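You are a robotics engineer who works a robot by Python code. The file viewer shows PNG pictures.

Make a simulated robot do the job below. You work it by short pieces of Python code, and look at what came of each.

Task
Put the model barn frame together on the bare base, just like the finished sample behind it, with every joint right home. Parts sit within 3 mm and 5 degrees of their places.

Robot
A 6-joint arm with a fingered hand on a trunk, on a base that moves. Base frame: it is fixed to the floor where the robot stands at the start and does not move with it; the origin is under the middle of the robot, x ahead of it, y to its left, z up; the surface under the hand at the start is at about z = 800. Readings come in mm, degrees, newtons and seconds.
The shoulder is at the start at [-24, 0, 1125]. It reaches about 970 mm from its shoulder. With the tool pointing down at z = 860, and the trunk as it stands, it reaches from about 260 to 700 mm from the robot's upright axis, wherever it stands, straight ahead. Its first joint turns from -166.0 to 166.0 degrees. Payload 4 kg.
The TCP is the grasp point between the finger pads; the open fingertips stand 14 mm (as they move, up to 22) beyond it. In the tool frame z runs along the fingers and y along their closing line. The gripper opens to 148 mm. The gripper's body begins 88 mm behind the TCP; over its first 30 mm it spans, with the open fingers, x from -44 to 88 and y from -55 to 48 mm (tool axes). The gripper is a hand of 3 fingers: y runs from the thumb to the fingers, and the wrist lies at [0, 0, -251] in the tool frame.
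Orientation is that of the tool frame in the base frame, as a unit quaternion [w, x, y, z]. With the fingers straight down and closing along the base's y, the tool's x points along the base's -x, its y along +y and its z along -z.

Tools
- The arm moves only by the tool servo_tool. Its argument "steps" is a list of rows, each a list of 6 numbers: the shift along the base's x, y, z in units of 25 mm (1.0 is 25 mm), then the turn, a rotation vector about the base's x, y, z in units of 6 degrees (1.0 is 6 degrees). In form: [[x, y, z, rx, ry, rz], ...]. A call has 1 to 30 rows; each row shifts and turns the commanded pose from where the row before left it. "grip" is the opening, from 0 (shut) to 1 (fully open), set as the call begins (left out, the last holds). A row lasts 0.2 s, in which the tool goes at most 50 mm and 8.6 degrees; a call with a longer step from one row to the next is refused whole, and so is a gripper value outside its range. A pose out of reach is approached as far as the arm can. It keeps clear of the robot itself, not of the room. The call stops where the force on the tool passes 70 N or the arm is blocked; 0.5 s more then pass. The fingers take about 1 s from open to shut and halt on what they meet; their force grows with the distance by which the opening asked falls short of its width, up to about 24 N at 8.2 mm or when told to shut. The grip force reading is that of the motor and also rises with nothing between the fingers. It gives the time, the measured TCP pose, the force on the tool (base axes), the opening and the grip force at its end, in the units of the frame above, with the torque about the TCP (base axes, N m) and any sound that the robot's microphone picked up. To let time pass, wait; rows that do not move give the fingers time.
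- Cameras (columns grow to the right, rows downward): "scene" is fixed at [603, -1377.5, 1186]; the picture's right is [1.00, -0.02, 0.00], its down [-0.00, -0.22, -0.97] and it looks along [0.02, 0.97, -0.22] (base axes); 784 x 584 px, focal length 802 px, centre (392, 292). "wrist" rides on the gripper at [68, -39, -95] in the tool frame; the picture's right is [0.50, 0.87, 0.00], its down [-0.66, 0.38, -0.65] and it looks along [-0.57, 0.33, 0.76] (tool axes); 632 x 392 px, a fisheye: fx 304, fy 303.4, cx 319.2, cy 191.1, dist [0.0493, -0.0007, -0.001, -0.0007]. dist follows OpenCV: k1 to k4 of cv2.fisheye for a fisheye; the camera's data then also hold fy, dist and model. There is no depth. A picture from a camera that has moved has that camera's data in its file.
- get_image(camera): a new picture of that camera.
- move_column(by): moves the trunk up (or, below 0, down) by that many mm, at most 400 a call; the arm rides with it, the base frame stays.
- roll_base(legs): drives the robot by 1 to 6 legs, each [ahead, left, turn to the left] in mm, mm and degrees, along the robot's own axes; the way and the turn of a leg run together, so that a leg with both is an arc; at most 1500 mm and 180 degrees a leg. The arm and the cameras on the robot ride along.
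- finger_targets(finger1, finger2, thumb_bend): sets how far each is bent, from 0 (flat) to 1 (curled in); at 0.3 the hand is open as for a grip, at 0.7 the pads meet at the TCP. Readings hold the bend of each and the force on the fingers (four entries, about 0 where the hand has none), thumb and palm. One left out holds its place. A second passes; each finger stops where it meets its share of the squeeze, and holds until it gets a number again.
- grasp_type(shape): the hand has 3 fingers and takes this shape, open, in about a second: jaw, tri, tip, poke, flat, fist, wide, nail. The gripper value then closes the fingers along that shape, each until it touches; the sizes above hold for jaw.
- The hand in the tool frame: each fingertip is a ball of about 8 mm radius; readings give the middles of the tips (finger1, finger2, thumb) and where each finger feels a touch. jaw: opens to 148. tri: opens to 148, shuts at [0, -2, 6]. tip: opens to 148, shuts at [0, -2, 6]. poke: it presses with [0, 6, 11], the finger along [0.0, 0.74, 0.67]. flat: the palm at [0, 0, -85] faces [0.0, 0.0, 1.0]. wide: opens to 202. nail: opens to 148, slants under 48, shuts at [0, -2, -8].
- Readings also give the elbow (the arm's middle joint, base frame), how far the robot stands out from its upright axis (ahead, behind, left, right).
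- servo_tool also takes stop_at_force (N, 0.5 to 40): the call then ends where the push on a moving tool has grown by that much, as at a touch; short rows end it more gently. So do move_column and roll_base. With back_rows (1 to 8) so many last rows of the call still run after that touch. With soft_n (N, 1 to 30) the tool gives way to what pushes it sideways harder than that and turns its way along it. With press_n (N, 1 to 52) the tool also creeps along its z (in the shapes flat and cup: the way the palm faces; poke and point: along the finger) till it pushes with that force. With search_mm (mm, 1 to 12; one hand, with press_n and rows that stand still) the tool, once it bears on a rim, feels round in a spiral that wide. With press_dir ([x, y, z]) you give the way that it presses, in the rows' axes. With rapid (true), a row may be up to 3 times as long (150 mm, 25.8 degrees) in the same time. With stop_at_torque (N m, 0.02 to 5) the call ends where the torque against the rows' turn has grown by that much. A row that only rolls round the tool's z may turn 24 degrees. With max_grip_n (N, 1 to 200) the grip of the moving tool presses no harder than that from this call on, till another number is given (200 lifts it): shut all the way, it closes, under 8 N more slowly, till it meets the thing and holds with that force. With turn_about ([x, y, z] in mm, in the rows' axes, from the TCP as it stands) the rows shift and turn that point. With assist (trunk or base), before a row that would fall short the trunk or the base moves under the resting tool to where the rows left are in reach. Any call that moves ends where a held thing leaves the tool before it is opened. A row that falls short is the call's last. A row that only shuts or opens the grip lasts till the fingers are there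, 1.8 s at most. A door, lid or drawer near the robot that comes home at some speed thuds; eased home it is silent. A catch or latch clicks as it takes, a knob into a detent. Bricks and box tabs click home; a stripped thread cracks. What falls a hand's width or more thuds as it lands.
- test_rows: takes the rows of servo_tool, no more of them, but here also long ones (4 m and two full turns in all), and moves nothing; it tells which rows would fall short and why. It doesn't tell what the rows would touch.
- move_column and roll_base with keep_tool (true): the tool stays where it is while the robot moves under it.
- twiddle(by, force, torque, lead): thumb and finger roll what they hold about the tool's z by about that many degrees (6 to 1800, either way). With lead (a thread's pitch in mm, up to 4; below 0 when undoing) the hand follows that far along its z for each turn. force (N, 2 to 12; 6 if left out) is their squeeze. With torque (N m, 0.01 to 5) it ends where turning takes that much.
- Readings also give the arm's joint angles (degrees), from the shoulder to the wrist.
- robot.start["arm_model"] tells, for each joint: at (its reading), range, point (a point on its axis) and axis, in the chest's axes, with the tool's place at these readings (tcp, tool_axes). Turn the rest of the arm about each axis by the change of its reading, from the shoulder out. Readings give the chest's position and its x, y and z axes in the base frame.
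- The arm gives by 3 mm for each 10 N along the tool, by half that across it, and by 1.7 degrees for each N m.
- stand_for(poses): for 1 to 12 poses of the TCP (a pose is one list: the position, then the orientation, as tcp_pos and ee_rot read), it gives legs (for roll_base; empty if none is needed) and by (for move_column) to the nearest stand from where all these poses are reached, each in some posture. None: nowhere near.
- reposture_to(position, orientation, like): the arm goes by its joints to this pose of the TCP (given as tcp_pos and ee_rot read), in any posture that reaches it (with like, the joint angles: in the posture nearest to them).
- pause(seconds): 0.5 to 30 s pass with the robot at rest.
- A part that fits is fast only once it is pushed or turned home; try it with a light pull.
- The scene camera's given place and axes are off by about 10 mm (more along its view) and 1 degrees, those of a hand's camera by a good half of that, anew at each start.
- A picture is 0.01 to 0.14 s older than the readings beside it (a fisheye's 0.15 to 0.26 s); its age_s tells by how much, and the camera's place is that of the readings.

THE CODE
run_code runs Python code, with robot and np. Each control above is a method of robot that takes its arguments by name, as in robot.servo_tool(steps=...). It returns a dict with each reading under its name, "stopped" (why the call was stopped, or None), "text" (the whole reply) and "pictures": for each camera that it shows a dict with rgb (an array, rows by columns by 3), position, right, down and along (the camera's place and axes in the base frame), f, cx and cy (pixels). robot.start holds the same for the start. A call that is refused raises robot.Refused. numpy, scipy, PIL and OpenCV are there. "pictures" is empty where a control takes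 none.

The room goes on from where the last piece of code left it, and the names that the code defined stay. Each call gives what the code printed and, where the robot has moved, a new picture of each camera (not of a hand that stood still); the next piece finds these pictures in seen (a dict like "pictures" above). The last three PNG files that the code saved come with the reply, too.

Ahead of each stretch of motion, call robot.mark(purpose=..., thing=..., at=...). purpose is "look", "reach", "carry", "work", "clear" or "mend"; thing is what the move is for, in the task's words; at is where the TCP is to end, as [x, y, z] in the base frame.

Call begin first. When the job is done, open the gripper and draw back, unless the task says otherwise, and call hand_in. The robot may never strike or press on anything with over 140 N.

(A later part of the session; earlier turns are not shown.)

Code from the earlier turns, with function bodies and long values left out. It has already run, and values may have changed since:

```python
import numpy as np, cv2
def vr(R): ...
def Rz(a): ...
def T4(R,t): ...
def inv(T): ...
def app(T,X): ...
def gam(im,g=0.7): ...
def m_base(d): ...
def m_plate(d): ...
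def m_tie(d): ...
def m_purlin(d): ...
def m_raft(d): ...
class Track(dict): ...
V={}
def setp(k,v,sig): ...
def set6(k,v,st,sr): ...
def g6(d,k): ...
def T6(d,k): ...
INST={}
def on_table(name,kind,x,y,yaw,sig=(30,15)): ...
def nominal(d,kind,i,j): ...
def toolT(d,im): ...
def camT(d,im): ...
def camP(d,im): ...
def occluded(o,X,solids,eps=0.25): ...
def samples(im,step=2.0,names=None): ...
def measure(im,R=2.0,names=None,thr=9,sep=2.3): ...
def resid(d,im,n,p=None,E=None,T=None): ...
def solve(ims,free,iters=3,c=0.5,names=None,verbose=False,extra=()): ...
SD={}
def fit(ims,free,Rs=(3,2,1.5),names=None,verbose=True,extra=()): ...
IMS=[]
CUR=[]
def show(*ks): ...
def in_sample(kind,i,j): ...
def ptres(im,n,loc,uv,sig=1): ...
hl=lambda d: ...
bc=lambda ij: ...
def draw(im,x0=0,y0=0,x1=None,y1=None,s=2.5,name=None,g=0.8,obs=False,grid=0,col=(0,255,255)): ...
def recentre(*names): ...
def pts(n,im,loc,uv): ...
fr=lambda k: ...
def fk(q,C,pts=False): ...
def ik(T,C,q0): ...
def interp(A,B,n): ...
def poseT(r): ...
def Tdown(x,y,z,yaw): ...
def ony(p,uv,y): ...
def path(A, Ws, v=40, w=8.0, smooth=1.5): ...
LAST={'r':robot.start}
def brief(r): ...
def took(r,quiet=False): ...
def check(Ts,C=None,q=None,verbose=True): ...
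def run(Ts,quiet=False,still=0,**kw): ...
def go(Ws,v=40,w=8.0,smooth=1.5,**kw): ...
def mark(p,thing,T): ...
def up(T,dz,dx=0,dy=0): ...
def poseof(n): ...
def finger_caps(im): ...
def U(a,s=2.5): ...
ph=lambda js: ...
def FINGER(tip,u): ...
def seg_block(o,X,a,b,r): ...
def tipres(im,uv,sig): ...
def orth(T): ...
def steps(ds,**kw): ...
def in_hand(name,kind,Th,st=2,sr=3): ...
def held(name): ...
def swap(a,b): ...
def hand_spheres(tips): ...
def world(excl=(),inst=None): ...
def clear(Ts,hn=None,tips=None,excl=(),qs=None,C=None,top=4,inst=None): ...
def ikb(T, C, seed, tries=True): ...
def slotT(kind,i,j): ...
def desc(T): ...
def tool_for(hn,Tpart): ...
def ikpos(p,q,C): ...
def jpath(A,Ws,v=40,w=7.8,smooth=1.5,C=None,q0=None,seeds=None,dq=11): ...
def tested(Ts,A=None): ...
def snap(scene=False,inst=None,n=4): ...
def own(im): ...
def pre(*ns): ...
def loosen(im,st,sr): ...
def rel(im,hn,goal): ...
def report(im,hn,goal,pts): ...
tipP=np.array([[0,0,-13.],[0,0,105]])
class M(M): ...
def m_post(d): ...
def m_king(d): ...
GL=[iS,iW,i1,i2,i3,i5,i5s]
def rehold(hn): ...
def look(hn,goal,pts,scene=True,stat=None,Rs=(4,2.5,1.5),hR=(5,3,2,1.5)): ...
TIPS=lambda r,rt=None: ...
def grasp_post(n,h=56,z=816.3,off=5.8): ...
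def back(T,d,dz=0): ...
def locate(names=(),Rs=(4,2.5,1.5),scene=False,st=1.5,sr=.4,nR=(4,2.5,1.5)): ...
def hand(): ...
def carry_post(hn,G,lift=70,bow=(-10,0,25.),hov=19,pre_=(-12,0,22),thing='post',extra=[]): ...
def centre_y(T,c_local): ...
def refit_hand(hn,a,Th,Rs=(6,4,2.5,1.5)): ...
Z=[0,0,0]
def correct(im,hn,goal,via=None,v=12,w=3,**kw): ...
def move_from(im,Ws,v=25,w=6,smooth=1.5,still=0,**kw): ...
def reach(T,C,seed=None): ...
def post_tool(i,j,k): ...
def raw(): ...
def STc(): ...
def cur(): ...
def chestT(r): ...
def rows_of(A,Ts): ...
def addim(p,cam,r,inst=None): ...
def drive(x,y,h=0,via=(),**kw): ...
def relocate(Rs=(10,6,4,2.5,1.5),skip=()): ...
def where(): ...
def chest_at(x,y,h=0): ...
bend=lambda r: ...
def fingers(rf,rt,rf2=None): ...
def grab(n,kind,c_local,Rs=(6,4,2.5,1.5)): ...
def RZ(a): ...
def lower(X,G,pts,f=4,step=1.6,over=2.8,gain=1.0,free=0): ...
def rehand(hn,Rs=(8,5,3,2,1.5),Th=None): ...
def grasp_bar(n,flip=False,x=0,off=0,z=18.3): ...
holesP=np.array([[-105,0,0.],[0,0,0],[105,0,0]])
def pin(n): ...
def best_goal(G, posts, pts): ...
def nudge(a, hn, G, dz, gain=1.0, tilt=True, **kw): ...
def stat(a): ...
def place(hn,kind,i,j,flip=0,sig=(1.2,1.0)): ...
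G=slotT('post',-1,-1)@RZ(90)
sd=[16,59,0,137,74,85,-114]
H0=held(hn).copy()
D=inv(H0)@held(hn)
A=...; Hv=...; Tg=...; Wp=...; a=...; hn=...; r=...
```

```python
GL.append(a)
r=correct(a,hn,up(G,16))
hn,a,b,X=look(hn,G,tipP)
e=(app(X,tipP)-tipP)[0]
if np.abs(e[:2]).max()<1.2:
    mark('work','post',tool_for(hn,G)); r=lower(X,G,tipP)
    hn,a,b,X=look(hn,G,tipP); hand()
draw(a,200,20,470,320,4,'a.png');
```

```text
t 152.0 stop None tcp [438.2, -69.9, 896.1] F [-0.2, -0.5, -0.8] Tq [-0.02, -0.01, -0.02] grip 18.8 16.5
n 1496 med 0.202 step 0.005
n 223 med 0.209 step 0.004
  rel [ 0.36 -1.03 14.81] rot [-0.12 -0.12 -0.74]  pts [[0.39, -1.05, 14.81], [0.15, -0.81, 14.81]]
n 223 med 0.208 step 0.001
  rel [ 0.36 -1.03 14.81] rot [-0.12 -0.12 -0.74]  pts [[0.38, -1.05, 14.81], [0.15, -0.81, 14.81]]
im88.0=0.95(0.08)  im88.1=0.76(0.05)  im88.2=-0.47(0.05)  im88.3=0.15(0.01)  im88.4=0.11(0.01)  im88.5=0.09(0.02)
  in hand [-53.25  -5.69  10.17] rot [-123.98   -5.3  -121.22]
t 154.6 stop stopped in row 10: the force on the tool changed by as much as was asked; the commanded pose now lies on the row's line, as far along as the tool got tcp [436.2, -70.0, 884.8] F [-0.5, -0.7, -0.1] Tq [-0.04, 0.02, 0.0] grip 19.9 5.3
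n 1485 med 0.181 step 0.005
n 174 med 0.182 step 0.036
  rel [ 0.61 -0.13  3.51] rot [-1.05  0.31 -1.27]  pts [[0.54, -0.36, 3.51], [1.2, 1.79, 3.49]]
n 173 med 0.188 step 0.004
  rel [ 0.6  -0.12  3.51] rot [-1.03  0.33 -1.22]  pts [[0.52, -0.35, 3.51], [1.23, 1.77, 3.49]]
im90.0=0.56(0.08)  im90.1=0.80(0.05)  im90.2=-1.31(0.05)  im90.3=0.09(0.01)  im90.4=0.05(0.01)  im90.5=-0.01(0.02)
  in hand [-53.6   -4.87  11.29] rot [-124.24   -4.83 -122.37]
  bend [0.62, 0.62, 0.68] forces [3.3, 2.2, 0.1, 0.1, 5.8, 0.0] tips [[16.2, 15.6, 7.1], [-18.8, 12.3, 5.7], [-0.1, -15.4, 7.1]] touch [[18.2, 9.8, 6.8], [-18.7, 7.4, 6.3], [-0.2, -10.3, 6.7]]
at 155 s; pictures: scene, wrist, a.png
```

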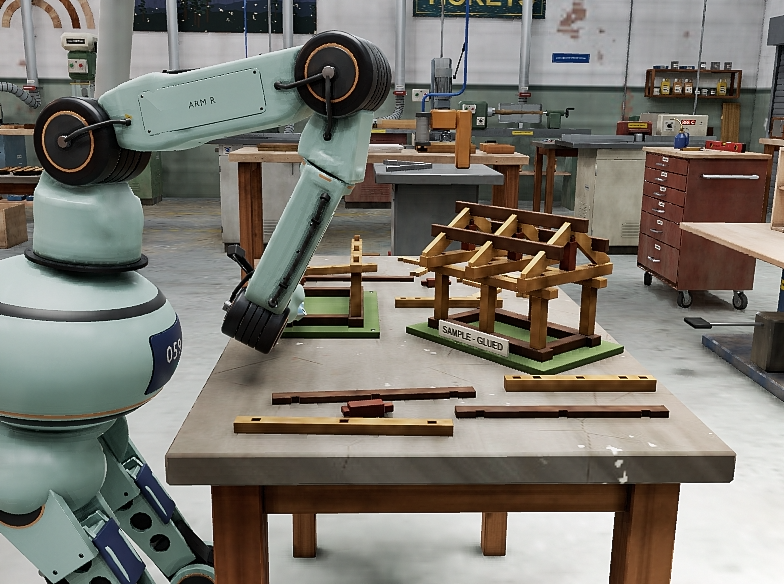

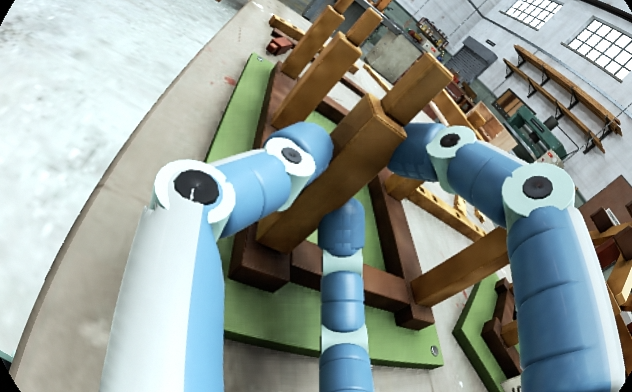

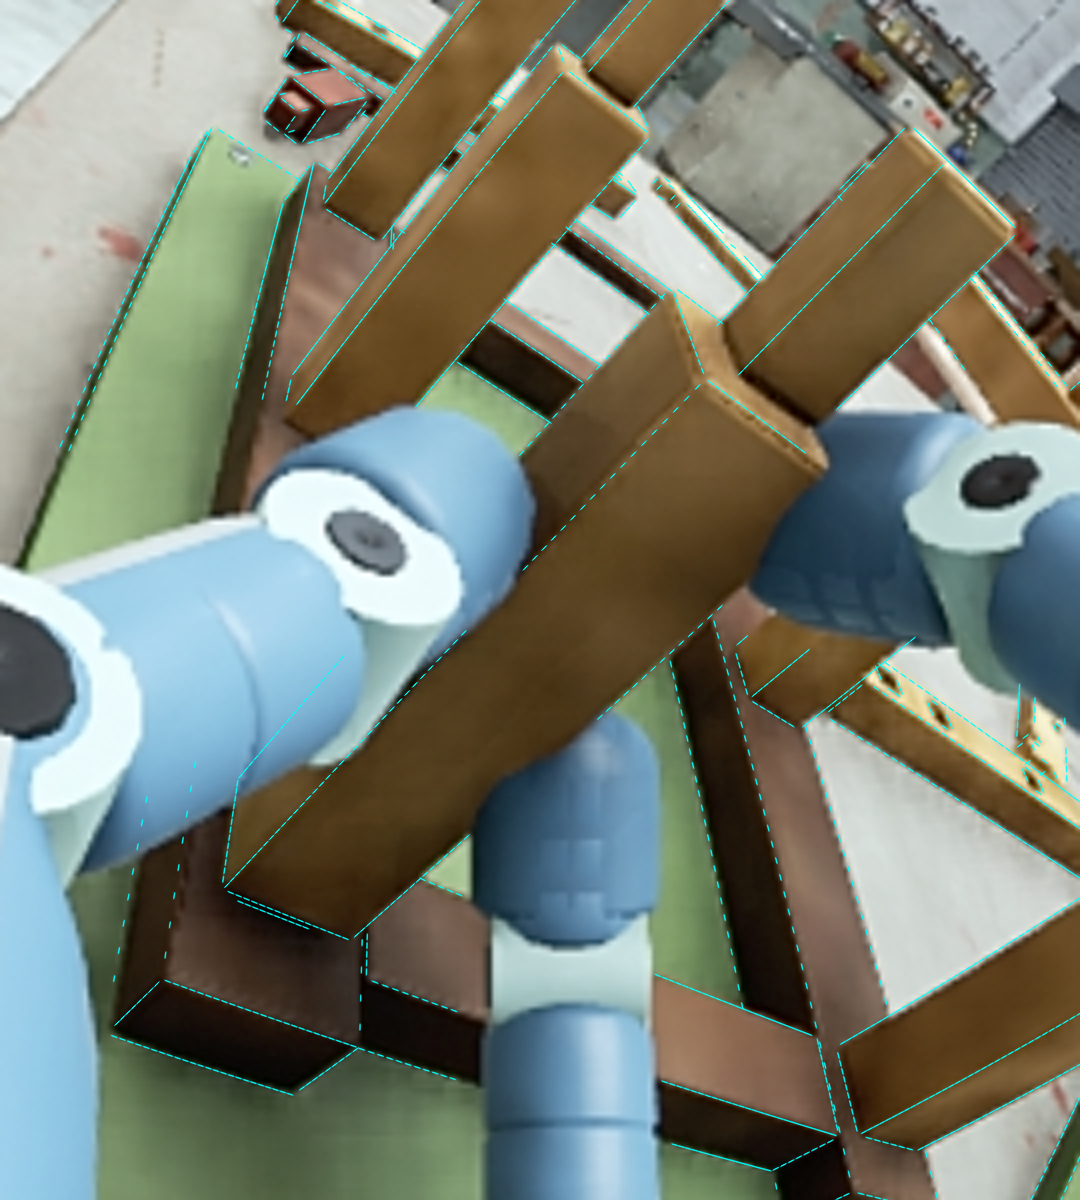

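```python
r=steps([[0.3,-.2,-1.8],[0,0,-1.7],Z]); r=fingers(42,25)
n=place(hn,'post',-1,-1); a=locate([n]); draw(a,200,20,470,320,4,'a.png')
for flip in (False,True):
    Gp=grasp_bar('A1',flip,off=-1.0,z=18.9); print(flip,reach(Gp,chestT(LAST['r']))); clear([Gp],excl=['A1'])
    Tg=slotT('plate',-1,0)@RZ(180 if flip else 0)@inv(inv(Gp)@poseof('A1')); print(desc(Tg),reach(Tg,chestT(LAST['r'])))
    Tg=slotT('plate',-1,0)@RZ(0 if flip else 180)@inv(inv(Gp)@poseof('A1')); print(desc(Tg),reach(Tg,chestT(LAST['r'])))
```

```text
t 155.7 stop None tcp [436.5, -68.5, 882.7] F [0.3, 0.2, 0.7] Tq [0.0, 0.03, 0.04] grip 19.7 7.0
t 156.8 stop None tcp [436.5, -68.5, 882.6] F [-0.2, -1.4, -1.1] Tq [-0.03, -0.03, 0.01] grip 46.1 0.1
  bend [0.51, 0.51, 0.6] forces [0.0, 0.0, 0.1, 0.1, 0.0, 0.1] tips [[37.0, 21.8, 6.2], [-37.7, 21.1, 5.4], [-0.2, -26.9, 6.1]] touch None
n 1772 med 0.188 step 0.006
im92.0=1.12(0.06)  im92.1=1.06(0.05)  im92.2=-2.08(0.05)  im92.3=0.10(0.01)  im92.4=0.10(0.01)  im92.5=0.08(0.01)
n 253 med 0.131 step 0.003
Bpost-1-1.0=0.05(0.12)  Bpost-1-1.1=0.30(0.14)  Bpost-1-1.2=-0.25(0.12)  Bpost-1-1.3=0.04(0.27)  Bpost-1-1.4=0.03(0.17)  Bpost-1-1.5=-0.47(0.67)
False [[34, 35, 0, 118, 12, 21, 46]]
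  clear: K1-th2 -5.5 @0, table-f12 3.2 @0, U1-th1 43.9 @0, U2-f11 106.1 @0
[433.94  45.14 926.4 ] rot [125.32 129.21   0.  ] [[-52, 16, 0, 130, -12, 30, 61]]
[435.94  45.21 926.4 ] rot [ 129.21 -125.32    0.  ] [[-52, 16, 0, 129, -12, 30, -120]]
True [[34, 35, 0, 117, 12, 21, -134]]
  clear: table-f12 3.2 @0, K1-f22 11.3 @0, U1-f11 53.6 @0, U2-f21 81.9 @0
[433.94  45.14 926.4 ] rot [125.32 129.21   0.  ] [[-52, 16, 0, 130, -12, 30, 61]]
[435.94  45.21 926.4 ] rot [ 129.21 -125.32    0.  ] [[-52, 16, 0, 129, -12, 30, -120]]
at 157 s; pictures: scene, wrist, a.png
```

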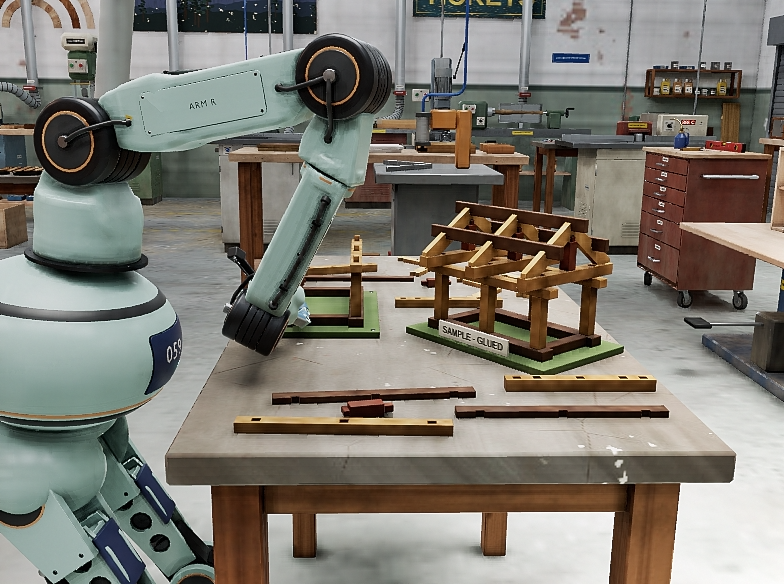

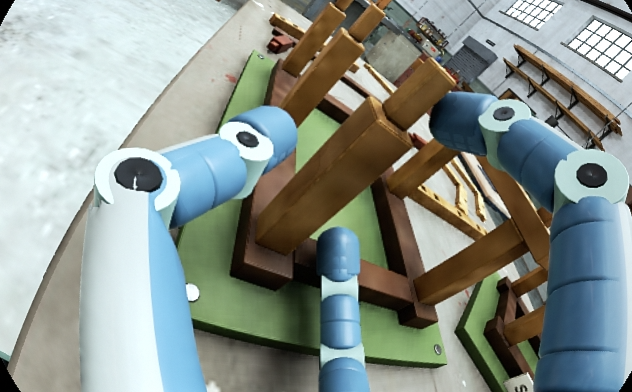

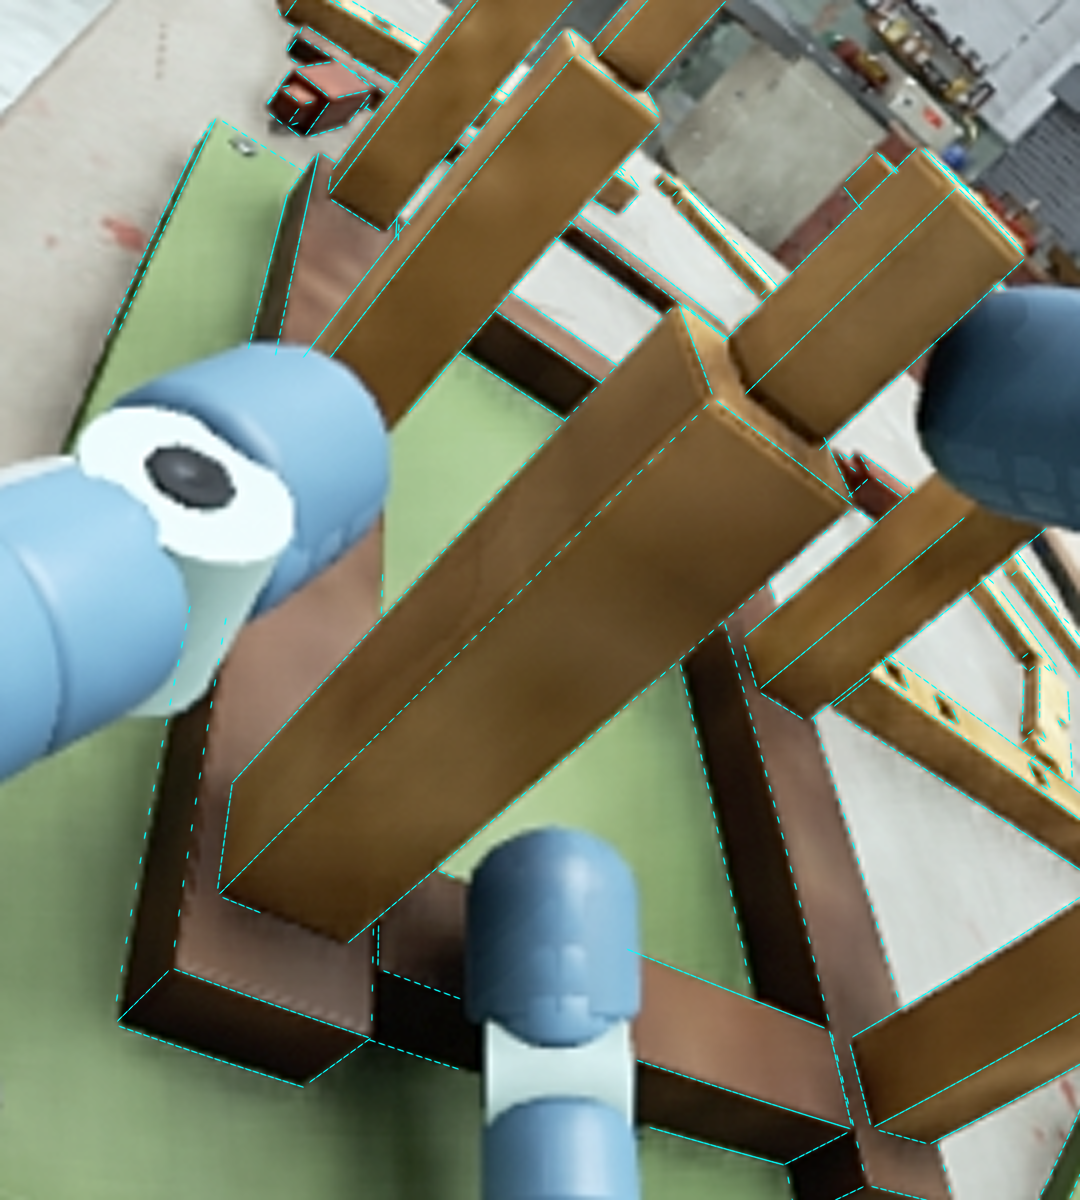

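```python
pin(n); GL.append(a)
Gp=grasp_bar('A1',True,off=-1.0,z=18.9); Hp=up(Gp,50); A=cur(); sd=[34,30,0,115,12,25,-134]
Ts,qs=jpath(A,[back(A,45,10),np.array([0,0,45.]),up(Hp,22,-3,10),Hp],v=[22,0,48,20],seeds={2:sd,3:sd}); c=clear(Ts,qs=qs); ok=tested(Ts+[Gp])
print(np.array([np.r_[T[:3,3],T[:3,2]*100] for T in Ts[::2]]).round())
if ok and c>5:
    mark('clear','post',Ts[2]); r=run(Ts[:3],quiet=True) if False else None
    mark('reach','wall plate',Gp); r=run(Ts,still=2); a=locate(['A1'],Rs=(6,4,2.5,1.5),nR=(6,4,2.5,1.5)); GL.append(a); draw(a,name='a.png',s=2)
```

```text
rows 21 min [  17.   18.    0.  118.    9.   27. -132.] max [  35.   63.    0.  136.   76.   84. -121.] end [  35.   29.    0.  118.    9.   27. -132.]
  clear: Bpost-1-1-f12 0.6 @0, base-f22 7.0 @0, table-f20 23.9 @0, U1-wr 37.3 @1
  test: every row is in reach
[[ 435.  -74.  882.    3.  100.   -2.]
 [ 436. -112.  892.    2.  100.   -3.]
 [ 447. -150.  908.   -3.   98.  -17.]
 [ 459. -185.  919.   -6.   94.  -35.]
 [ 471. -220.  928.   -8.   85.  -52.]
 [ 483. -259.  934.   -9.   73.  -68.]
 [ 498. -303.  935.   -7.   57.  -82.]
 [ 515. -354.  931.   -5.   38.  -92.]
 [ 535. -414.  917.   -3.   18.  -98.]
 [ 556. -476.  889.   -0.    1. -100.]
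 [ 560. -490.  868.   -0.   -0. -100.]]
at 157 s; pictures: scene, wrist
```

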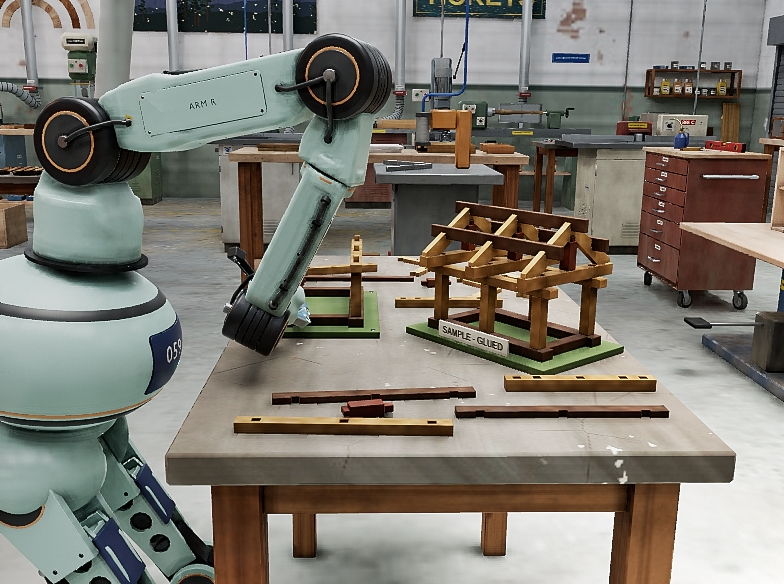

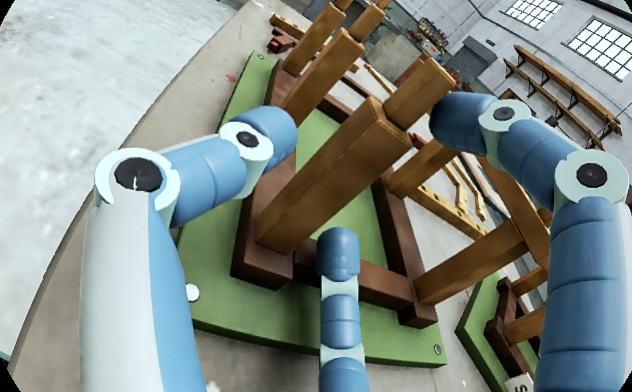

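```python
c=clear(Ts[1:],qs=qs[1:])
if c>2:
    mark('reach','wall plate',Gp); r=run(Ts,still=2); a=locate(['A1'],Rs=(6,4,2.5,1.5),nR=(6,4,2.5,1.5)); GL.append(a); draw(a,name='a.png',s=2)
```

```text
clear: Bpost-1-1-f12 14.0 @0, base-f22 17.6 @0, table-f20 28.1 @0, U1-wr 37.3 @0
t 161.4 stop None tcp [562.1, -494.2, 868.9] F [0.5, 0.4, 0.2] Tq [-0.03, 0.04, 0.01] grip 46.1 0.0
n 1183 med 0.121 step 0.0
im93.0=-1.04(0.06)  im93.1=-1.38(0.07)  im93.2=0.07(0.09)  im93.3=-0.12(0.02)  im93.4=0.09(0.02)  im93.5=0.03(0.01)
n 183 med 0.301 step 0.002
A1.x=559.85(0.06)  A1.y=-489.13(0.05)  A1.a=-0.61(0.05)
at 161 s; pictures: scene, wrist, a.png
```

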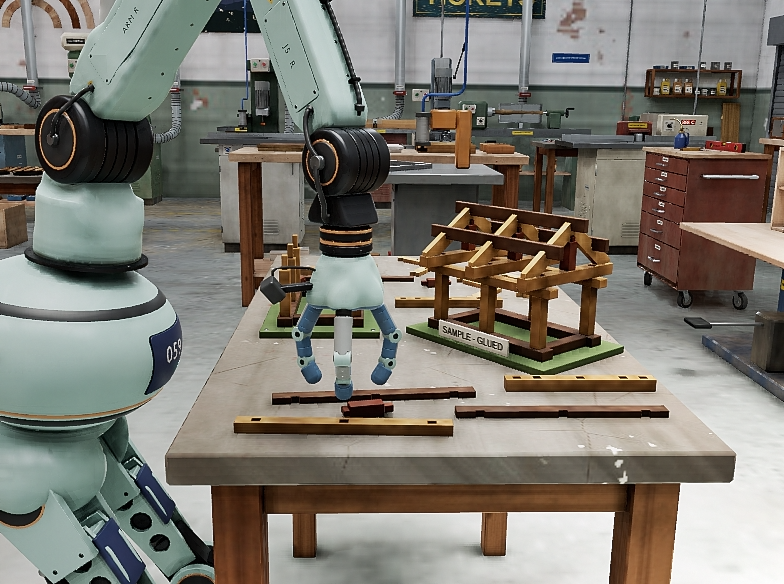

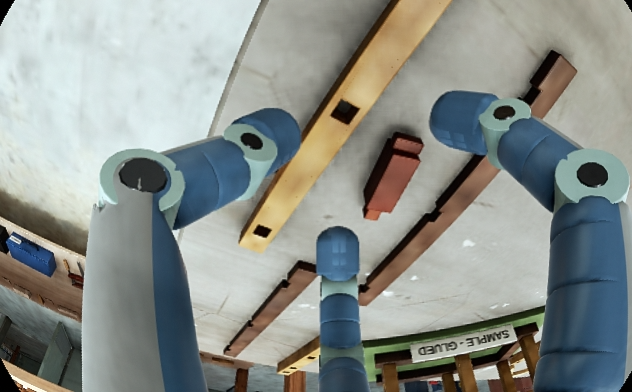

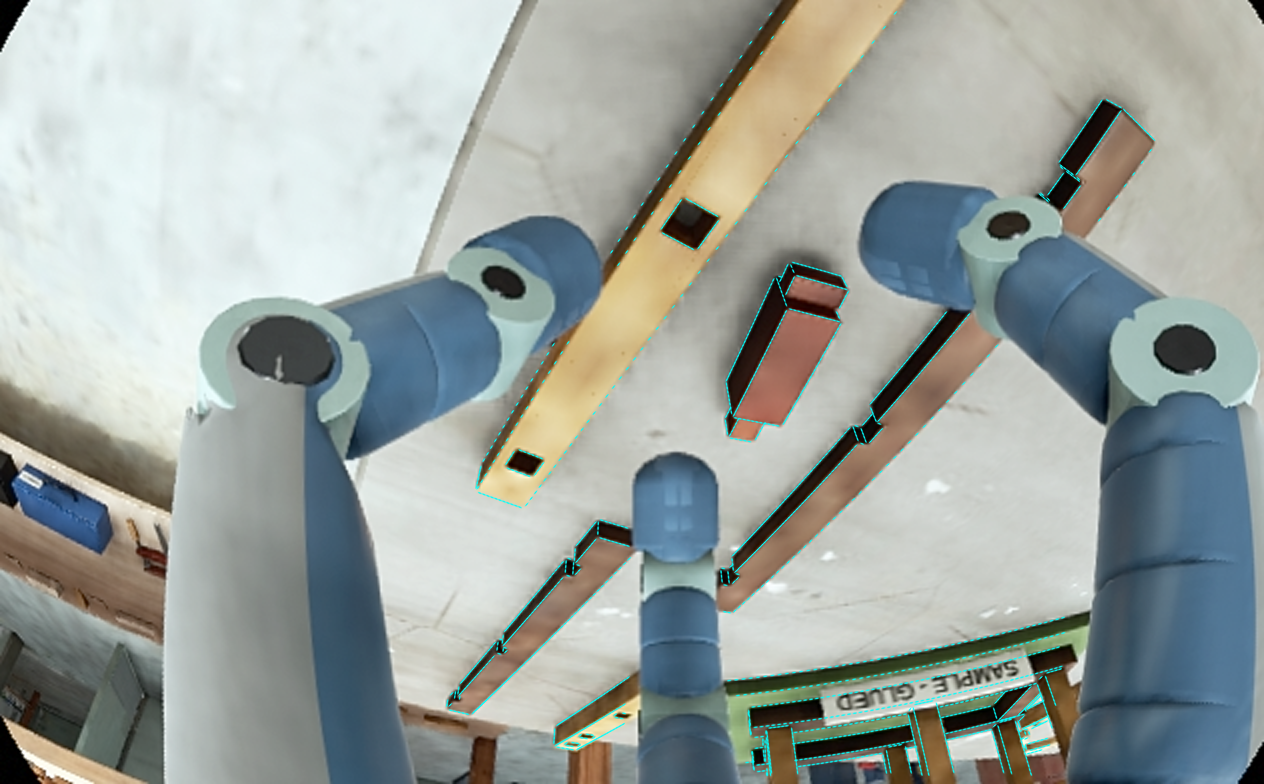

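```python
Gp=grasp_bar('A1',True,off=-1.0,z=18.7)
r=move_from(a,[up(Gp,12),Gp],v=[28,10]); r=fingers(24,11)
hn,a=grab('A1','plate',[0,0,7]); print(desc(toolT(V,a))); draw(a,name='b.png',s=2);
```

```text
t 162.9 stop None tcp [560.0, -489.3, 819.6] F [0.3, 1.0, 0.3] Tq [0.02, 0.0, -0.02] grip 46.1 0.1
t 164.2 stop None tcp [560.2, -489.3, 819.8] F [-0.4, -0.2, -0.5] Tq [0.0, 0.02, 0.0] grip 19.4 21.5
  bend [0.61, 0.61, 0.68] forces [10.4, 10.4, 0.0, 0.0, 21.0, 0.0] tips [[19.2, 14.3, 6.0], [-18.9, 15.3, 5.5], [-0.2, -13.7, 7.4]] touch [[19.3, 11.3, 8.7], [-18.6, 11.1, 9.3], [-0.5, -8.9, 7.3]]
n 760 med 0.104 step 0.001
im94.0=-0.68(0.06)  im94.1=-1.40(0.06)  im94.2=0.18(0.07)  im94.3=-0.01(0.02)  im94.4=0.03(0.02)  im94.5=-0.06(0.03)
n 167 med 0.15 step 0.002
A1h41_.0=0.26(0.24)  A1h41_.1=0.81(0.15)  A1h41_.2=-0.44(0.33)  A1h41_.3=-1.21(0.48)  A1h41_.4=-0.11(0.12)  A1h41_.5=0.18(0.07)
[[-1.   -0.   -0.   -0.79]
 [-0.    1.    0.02  1.38]
 [ 0.    0.02 -1.   19.24]]
[ 559.29 -488.59  817.88] rot [  0.63 179.88  -0.35]
at 164 s; pictures: scene, wrist, b.png
```

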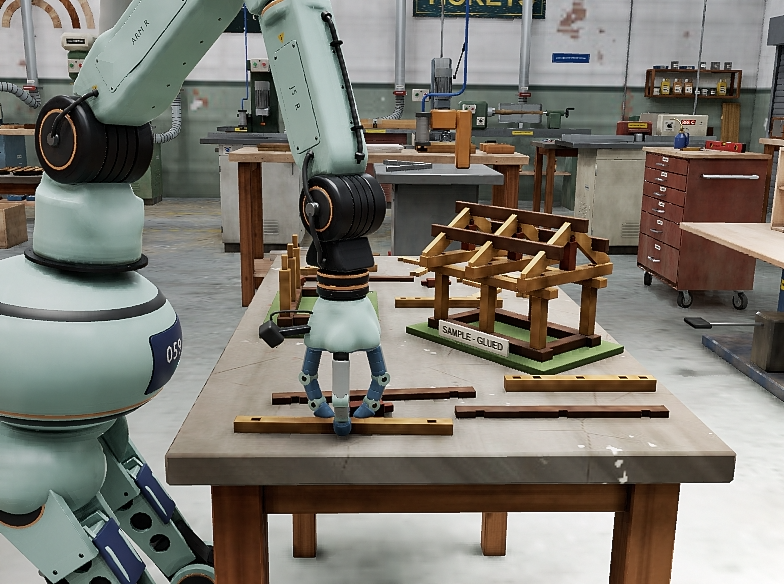

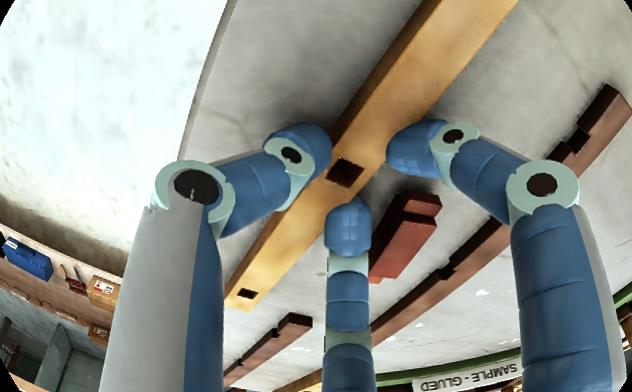

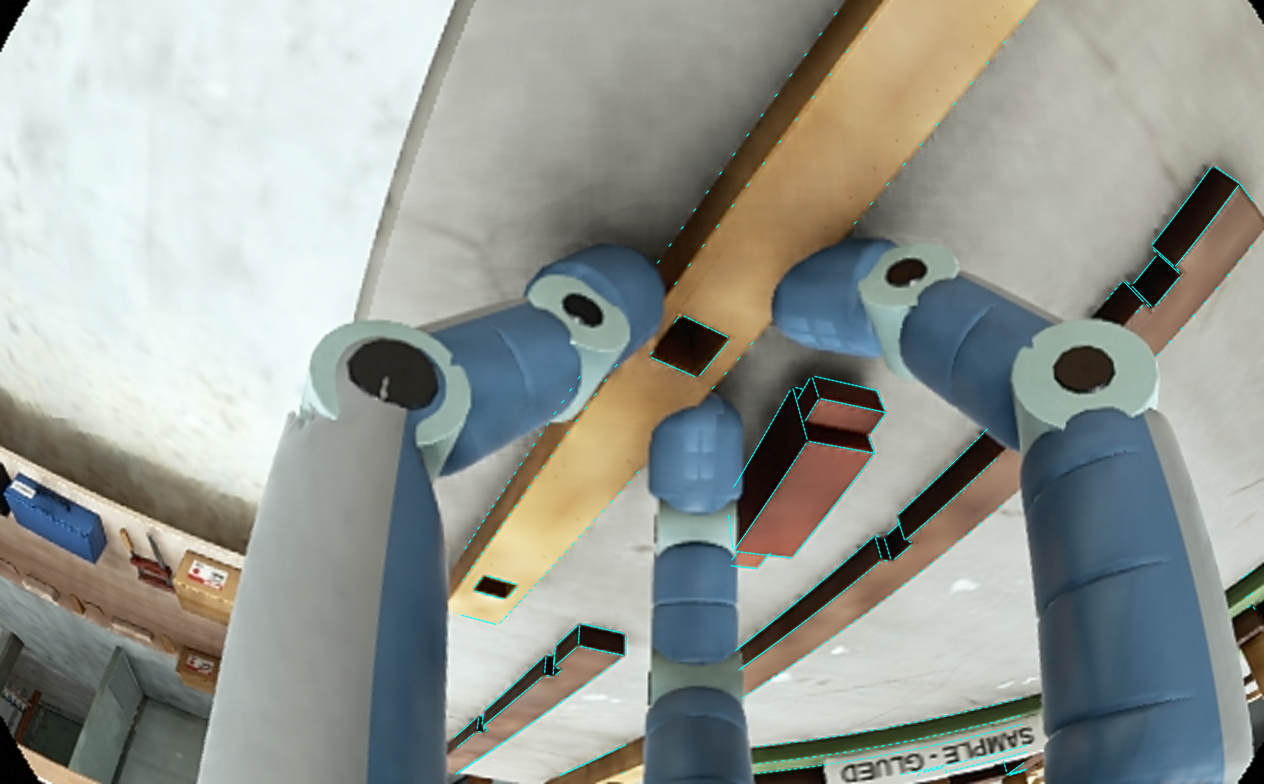

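```python
NP=['Bpost-1-1','Bpost-10','Bpost-11']
use=[im for im in IMS if im['cam']=='wrist' and 'obs' in im and any(n in im['obs'] for n in NP) and im['id'] in(45,47,48,50,52,56,60,62,66,70,72,74,76,86,88,92)]
ids={'im%d'%im['id'] for im in use}; print(ids)
fit(use,lambda k:k.split('.')[0] in ids or k.split('.')[0] in NP,Rs=(2,1.5),names=[n for n in CUR if n.startswith('B')]+['base'])
for n in NP: print(n,g6(V,n),[round(SD[f'{n}.{i}'],2) for i in(0,1,5)])
G=best_goal(slotT('plate',-1,0),NP,holesP); Tg=tool_for(hn,G)
mark('carry','wall plate',up(Tg,34)); H0=held(hn).copy()
r=go([up(cur(),26)],v=12,still=2); hand()
hn,a=rehand(hn,Rs=(5,3,2,1.5)); D=inv(H0)@held(hn); print(desc(D))
Tg=tool_for(hn,G); A=cur(); Hv=up(Tg,25+9); W1=up(A,100,-10,70); W1[:3,:3]=Rz(12)@W1[:3,:3]
sd=[-52,14,0,128,-12,32,-120]
Ts,qs=jpath(A,[W1,np.array([35,0,20.]),up(Hv,20,3,-15),Hv],v=[35,0,42,12],w=7,seeds={2:sd,3:sd}); c=clear(Ts,hn,qs=qs); ok=tested(Ts)
print(np.array([np.r_[T[:3,3],T[:3,2]*100] for T in Ts[::2]]).round())
if c>6 and ok and np.linalg.norm(vr(D[:3,:3]))<6:
    r=run(Ts,still=2); hand()
    hn,a,b,X=look(hn,G,holesP,hR=(5,3,2,1.5),Rs=(6,4,2.5,1.5)); draw(a,name='a.png',s=2)
```

```text
{'im60', 'im70', 'im56', 'im92', 'im86', 'im76', 'im74', 'im62', 'im88', 'im72', 'im66'}
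n 9922 med 0.184 step 0.031
Bpost-1-1 [ 0.05  0.12 -0.01  0.01  0.02 -0.71] [np.float64(0.12), np.float64(0.12), np.float64(0.63)]
Bpost-10 [ 0.27 -0.18 -0.06  0.01 -0.02 -1.38] [np.float64(0.05), np.float64(0.07), np.float64(0.21)]
Bpost-11 [ 0.18  0.21 -0.01 -0.    0.02  1.35] [np.float64(0.07), np.float64(0.09), np.float64(0.43)]
  tenons [[0.1, -0.08], [-0.19, -0.25], [0.21, -0.21]]
t 165.4 stop None tcp [559.9, -487.5, 846.1] F [-0.3, -0.1, -1.1] Tq [0.02, 0.0, 0.01] grip 19.4 21.3
  bend [0.61, 0.61, 0.68] forces [10.5, 10.5, 0.1, 0.0, 21.0, 0.0] tips [[19.2, 14.3, 6.0], [-18.9, 15.3, 5.5], [-0.2, -13.7, 7.4]] touch [[19.1, 11.1, 8.5], [-18.7, 11.0, 8.7], [0.2, -8.8, 7.9]]
n 160 med 0.161 step 0.001
A1h42_.0=0.00(0.28)  A1h42_.1=-0.57(0.21)  A1h42_.2=0.45(0.39)  A1h42_.3=-0.57(0.51)  A1h42_.4=0.09(0.14)  A1h42_.5=0.04(0.09)
[[-1.    0.   -0.   -0.79]
 [ 0.    1.    0.03  0.82]
 [ 0.    0.03 -1.   18.78]]
[ 0.   -0.57  0.45] rot [-0.57  0.09  0.04]
  rows 19 min [ -51.    1.    0.  120.   -8.   25. -133.] max [  33.   30.    0.  134.   10.   39. -124.] end [ -51.   12.    0.  127.   -8.   37. -124.]
  clear: Bpost-10-held 10.4 @18, Bpost-10-th2 12.9 @18, Bpost-1-1-held 17.0 @18, Bpost-11-held 17.2 @18
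  test: every row is in reach
[[ 558. -479.  855.    0.   -0. -100.]
 [ 553. -441.  909.   -0.    0. -100.]
 [ 550. -387.  952.    0.   -0. -100.]
 [ 548. -306.  968.    0.    0. -100.]
 [ 537. -228.  979.    0.    1. -100.]
 [ 518. -154.  985.   -0.    2. -100.]
 [ 494.  -84.  986.   -2.    2. -100.]
 [ 462.  -12.  984.   -3.    1. -100.]
 [ 438.   35.  972.   -3.    0. -100.]
 [ 436.   44.  960.   -3.    0. -100.]]
t 169.7 stop None tcp [438.0, 39.4, 963.1] F [0.8, 0.0, -0.7] Tq [0.02, 0.01, -0.01] grip 19.2 21.2
  bend [0.62, 0.62, 0.68] forces [10.6, 10.5, 0.0, 0.0, 21.2, 0.0] tips [[19.2, 14.3, 6.0], [-18.9, 15.3, 5.5], [-0.2, -13.7, 7.4]] touch [[19.0, 10.8, 7.7], [-19.2, 10.3, 8.4], [-0.4, -10.3, 7.5]]
n 1082 med 0.172 step 0.027
n 163 med 0.135 step 0.003
  rel [-3.83 -1.04 36.44] rot [ 0.79  0.46 -0.07]  pts [[-3.82, -0.92, 37.28], [-3.83, -1.04, 36.44], [-3.83, -1.16, 35.59]]
n 189 med 0.185 step 0.106
  rel [-3.51 -0.87 35.99] rot [ 0.55  0.31 -0.12]  pts [[-3.51, -0.65, 36.55], [-3.51, -0.87, 35.99], [-3.52, -1.09, 35.42]]
im96.0=1.31(0.05)  im96.1=-0.84(0.05)  im96.2=-1.48(0.08)  im96.3=-0.01(0.02)  im96.4=0.19(0.02)  im96.5=0.05(0.01)
  in hand [-1.43  0.85 19.13] rot [ -0.05 179.95   2.42]
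at 170 s; pictures: scene, wrist, a.png
```

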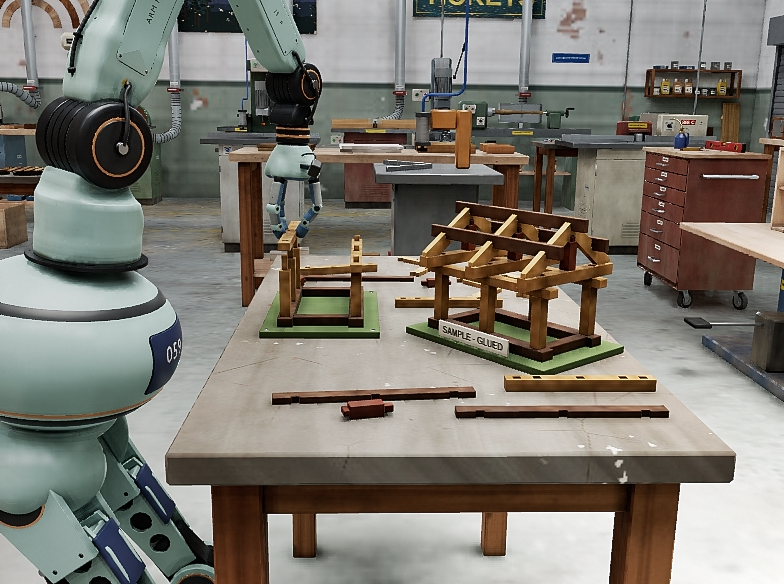

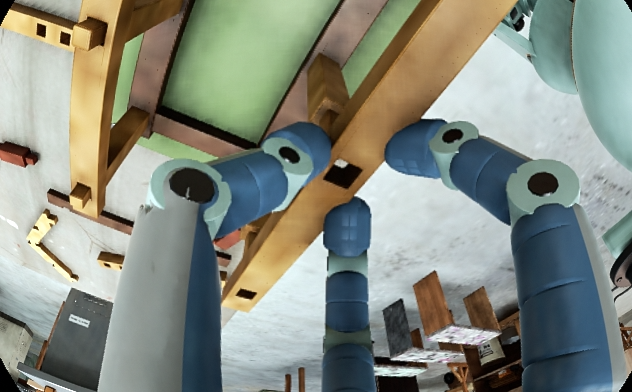

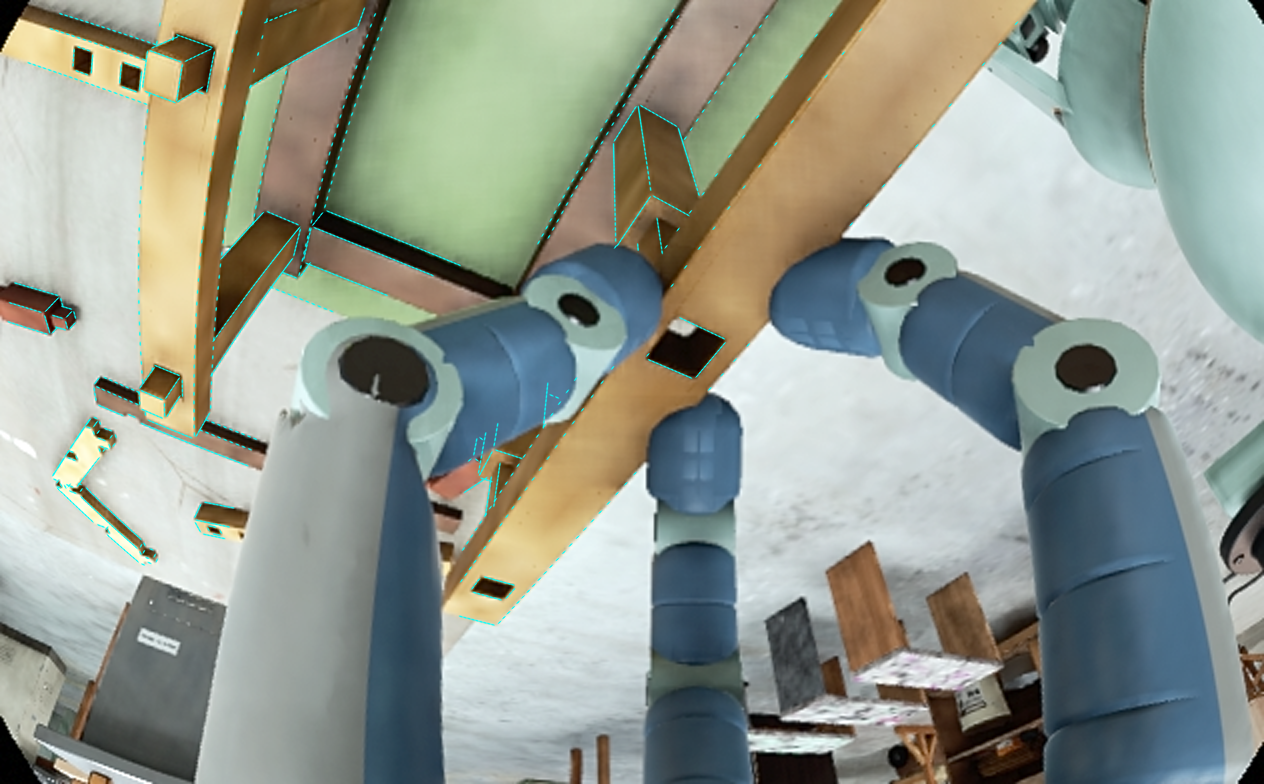

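```python
GL.append(a)
in_hand(hn,'plate',held('A1h42_'),st=.4,sr=.6); fit([a],pre(hn),Rs=(2,1.5),names=[hn]); X=report(a,hn,G,holesP); print(desc(held(hn)))
def look2(hn,G,pts,st=.5,sr=.8,scene=False,Rs=(4,2.5,1.5),hR=(3,2,1.5)):
    H=held(hn); hn=rehold(hn); in_hand(hn,INST[hn][0],H,st=st,sr=sr); a,b=snap(True); loosen(a,1.5,.4)
    fit([a],own(a),Rs=Rs,names=[n for n in CUR if n!=hn]); fit([a]+([b] if scene else []),pre(hn),Rs=hR,names=[hn]); X=report(a,hn,G,pts)
    print('  moved in hand',desc(inv(H)@held(hn))); return hn,a,b,X
r=nudge(a,hn,G,27.5,gain=.9,tilt=True)
hn,a,b,X=look2(hn,G,holesP); stat(a)
```

```text
n 163 med 0.133 step 0.003
  rel [-3.84 -1.06 36.42] rot [ 0.59  0.45 -0.08]  pts [[-3.83, -0.92, 37.25], [-3.84, -1.06, 36.42], [-3.84, -1.2, 35.6]]
[-1.1   0.68 18.69] rot [  -0.01 -179.88   -2.36]
t 170.6 stop None tcp [437.0, 44.7, 953.6] F [0.8, 0.0, -0.6] Tq [0.03, 0.02, 0.03] grip 19.2 21.2
n 1067 med 0.174 step 0.025
n 159 med 0.138 step 0.001
  rel [ 0.31 -0.43 26.83] rot [ 0.29 -0.06 -0.15]  pts [[0.31, -0.15, 26.73], [0.31, -0.43, 26.83], [0.31, -0.71, 26.93]]
  moved in hand [0.01 0.01 0.02] rot [ 0.17 -0.    0.01]
  cmd [-1.22  3.29 -8.92] [ 0.42 -0.52  0.07] err [ 0.33  0.66 -0.69] [ 0.1   0.06 -0.15] [-51.2, 13.3, 0.0, 127.9, -8.0, 35.0, -123.8]
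at 171 s; pictures: scene, wrist
```

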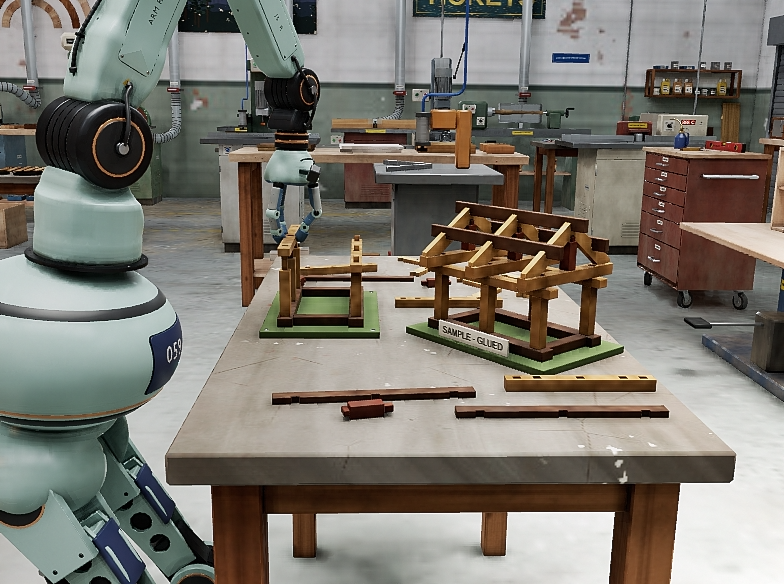

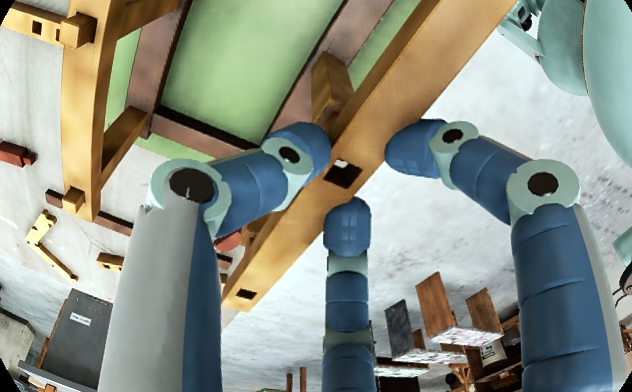

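```python
mark('work','wall plate',tool_for(hn,G))
r=steps([[-.45,-.35,-.6,0,0,.12]]+[[0,0,-1.3]]*4+[Z,Z],stop_at_force=2.5)
hn,a,b,X=look2(hn,G,holesP); hand()
if r['stopped'] is None and X[2,3]<23:
    r=lower(X,G,holesP,f=5,step=2.0,over=3.0,free=1)
    hn,a,b,X=look2(hn,G,holesP,st=1,sr=1.5); hand()
draw(a,200,20,470,330,4,'a.png');
```

```text
t 172.2 stop None tcp [434.9, 44.1, 946.3] F [0.8, -0.3, 0.3] Tq [0.03, 0.0, -0.02] grip 19.2 20.8
n 1015 med 0.208 step 0.039
n 162 med 0.12 step 0.003
  rel [-0.55  1.74 20.24] rot [ 0.46 -0.06 -0.11]  pts [[-0.55, 1.94, 20.13], [-0.55, 1.74, 20.24], [-0.55, 1.54, 20.36]]
  moved in hand [-0.08 -0.02  0.06] rot [0.16 0.03 0.01]
  bend [0.62, 0.62, 0.68] forces [10.6, 10.6, 0.0, 0.1, 21.2, 0.1] tips [[19.2, 14.3, 6.0], [-18.1, 15.1, 5.6], [-0.2, -13.7, 7.4]] touch [[19.4, 10.0, 8.6], [-18.7, 10.3, 8.0], [0.3, -9.1, 7.2]]
t 175.3 stop stopped in row 13: the force on the tool changed by as much as was asked; the commanded pose now lies on the row's line, as far along as the tool got tcp [438.6, 43.4, 926.9] F [0.4, -0.4, 2.6] Tq [-0.04, -0.03, 0.03] grip 22.2 9.1
n 982 med 0.184 step 0.04
n 138 med 0.276 step 0.034
  rel [-0.79 -1.53  1.34] rot [2.34 0.39 0.13]  pts [[-0.79, -1.78, 2.06], [-0.79, -1.53, 1.34], [-0.8, -1.29, 0.63]]
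  moved in hand [-0.99 -0.25  1.59] rot [1.88 0.47 0.23]
  bend [0.6, 0.6, 0.67] forces [4.4, 4.3, 0.0, 0.0, 8.8, 0.0] tips [[21.9, 15.2, 6.0], [-22.0, 15.6, 5.8], [0.0, -16.7, 6.8]] touch [[22.0, 10.1, 6.1], [-22.2, 9.8, 6.0], [-0.1, -10.4, 7.3]]
at 175 s; pictures: scene, wrist, a.png
```

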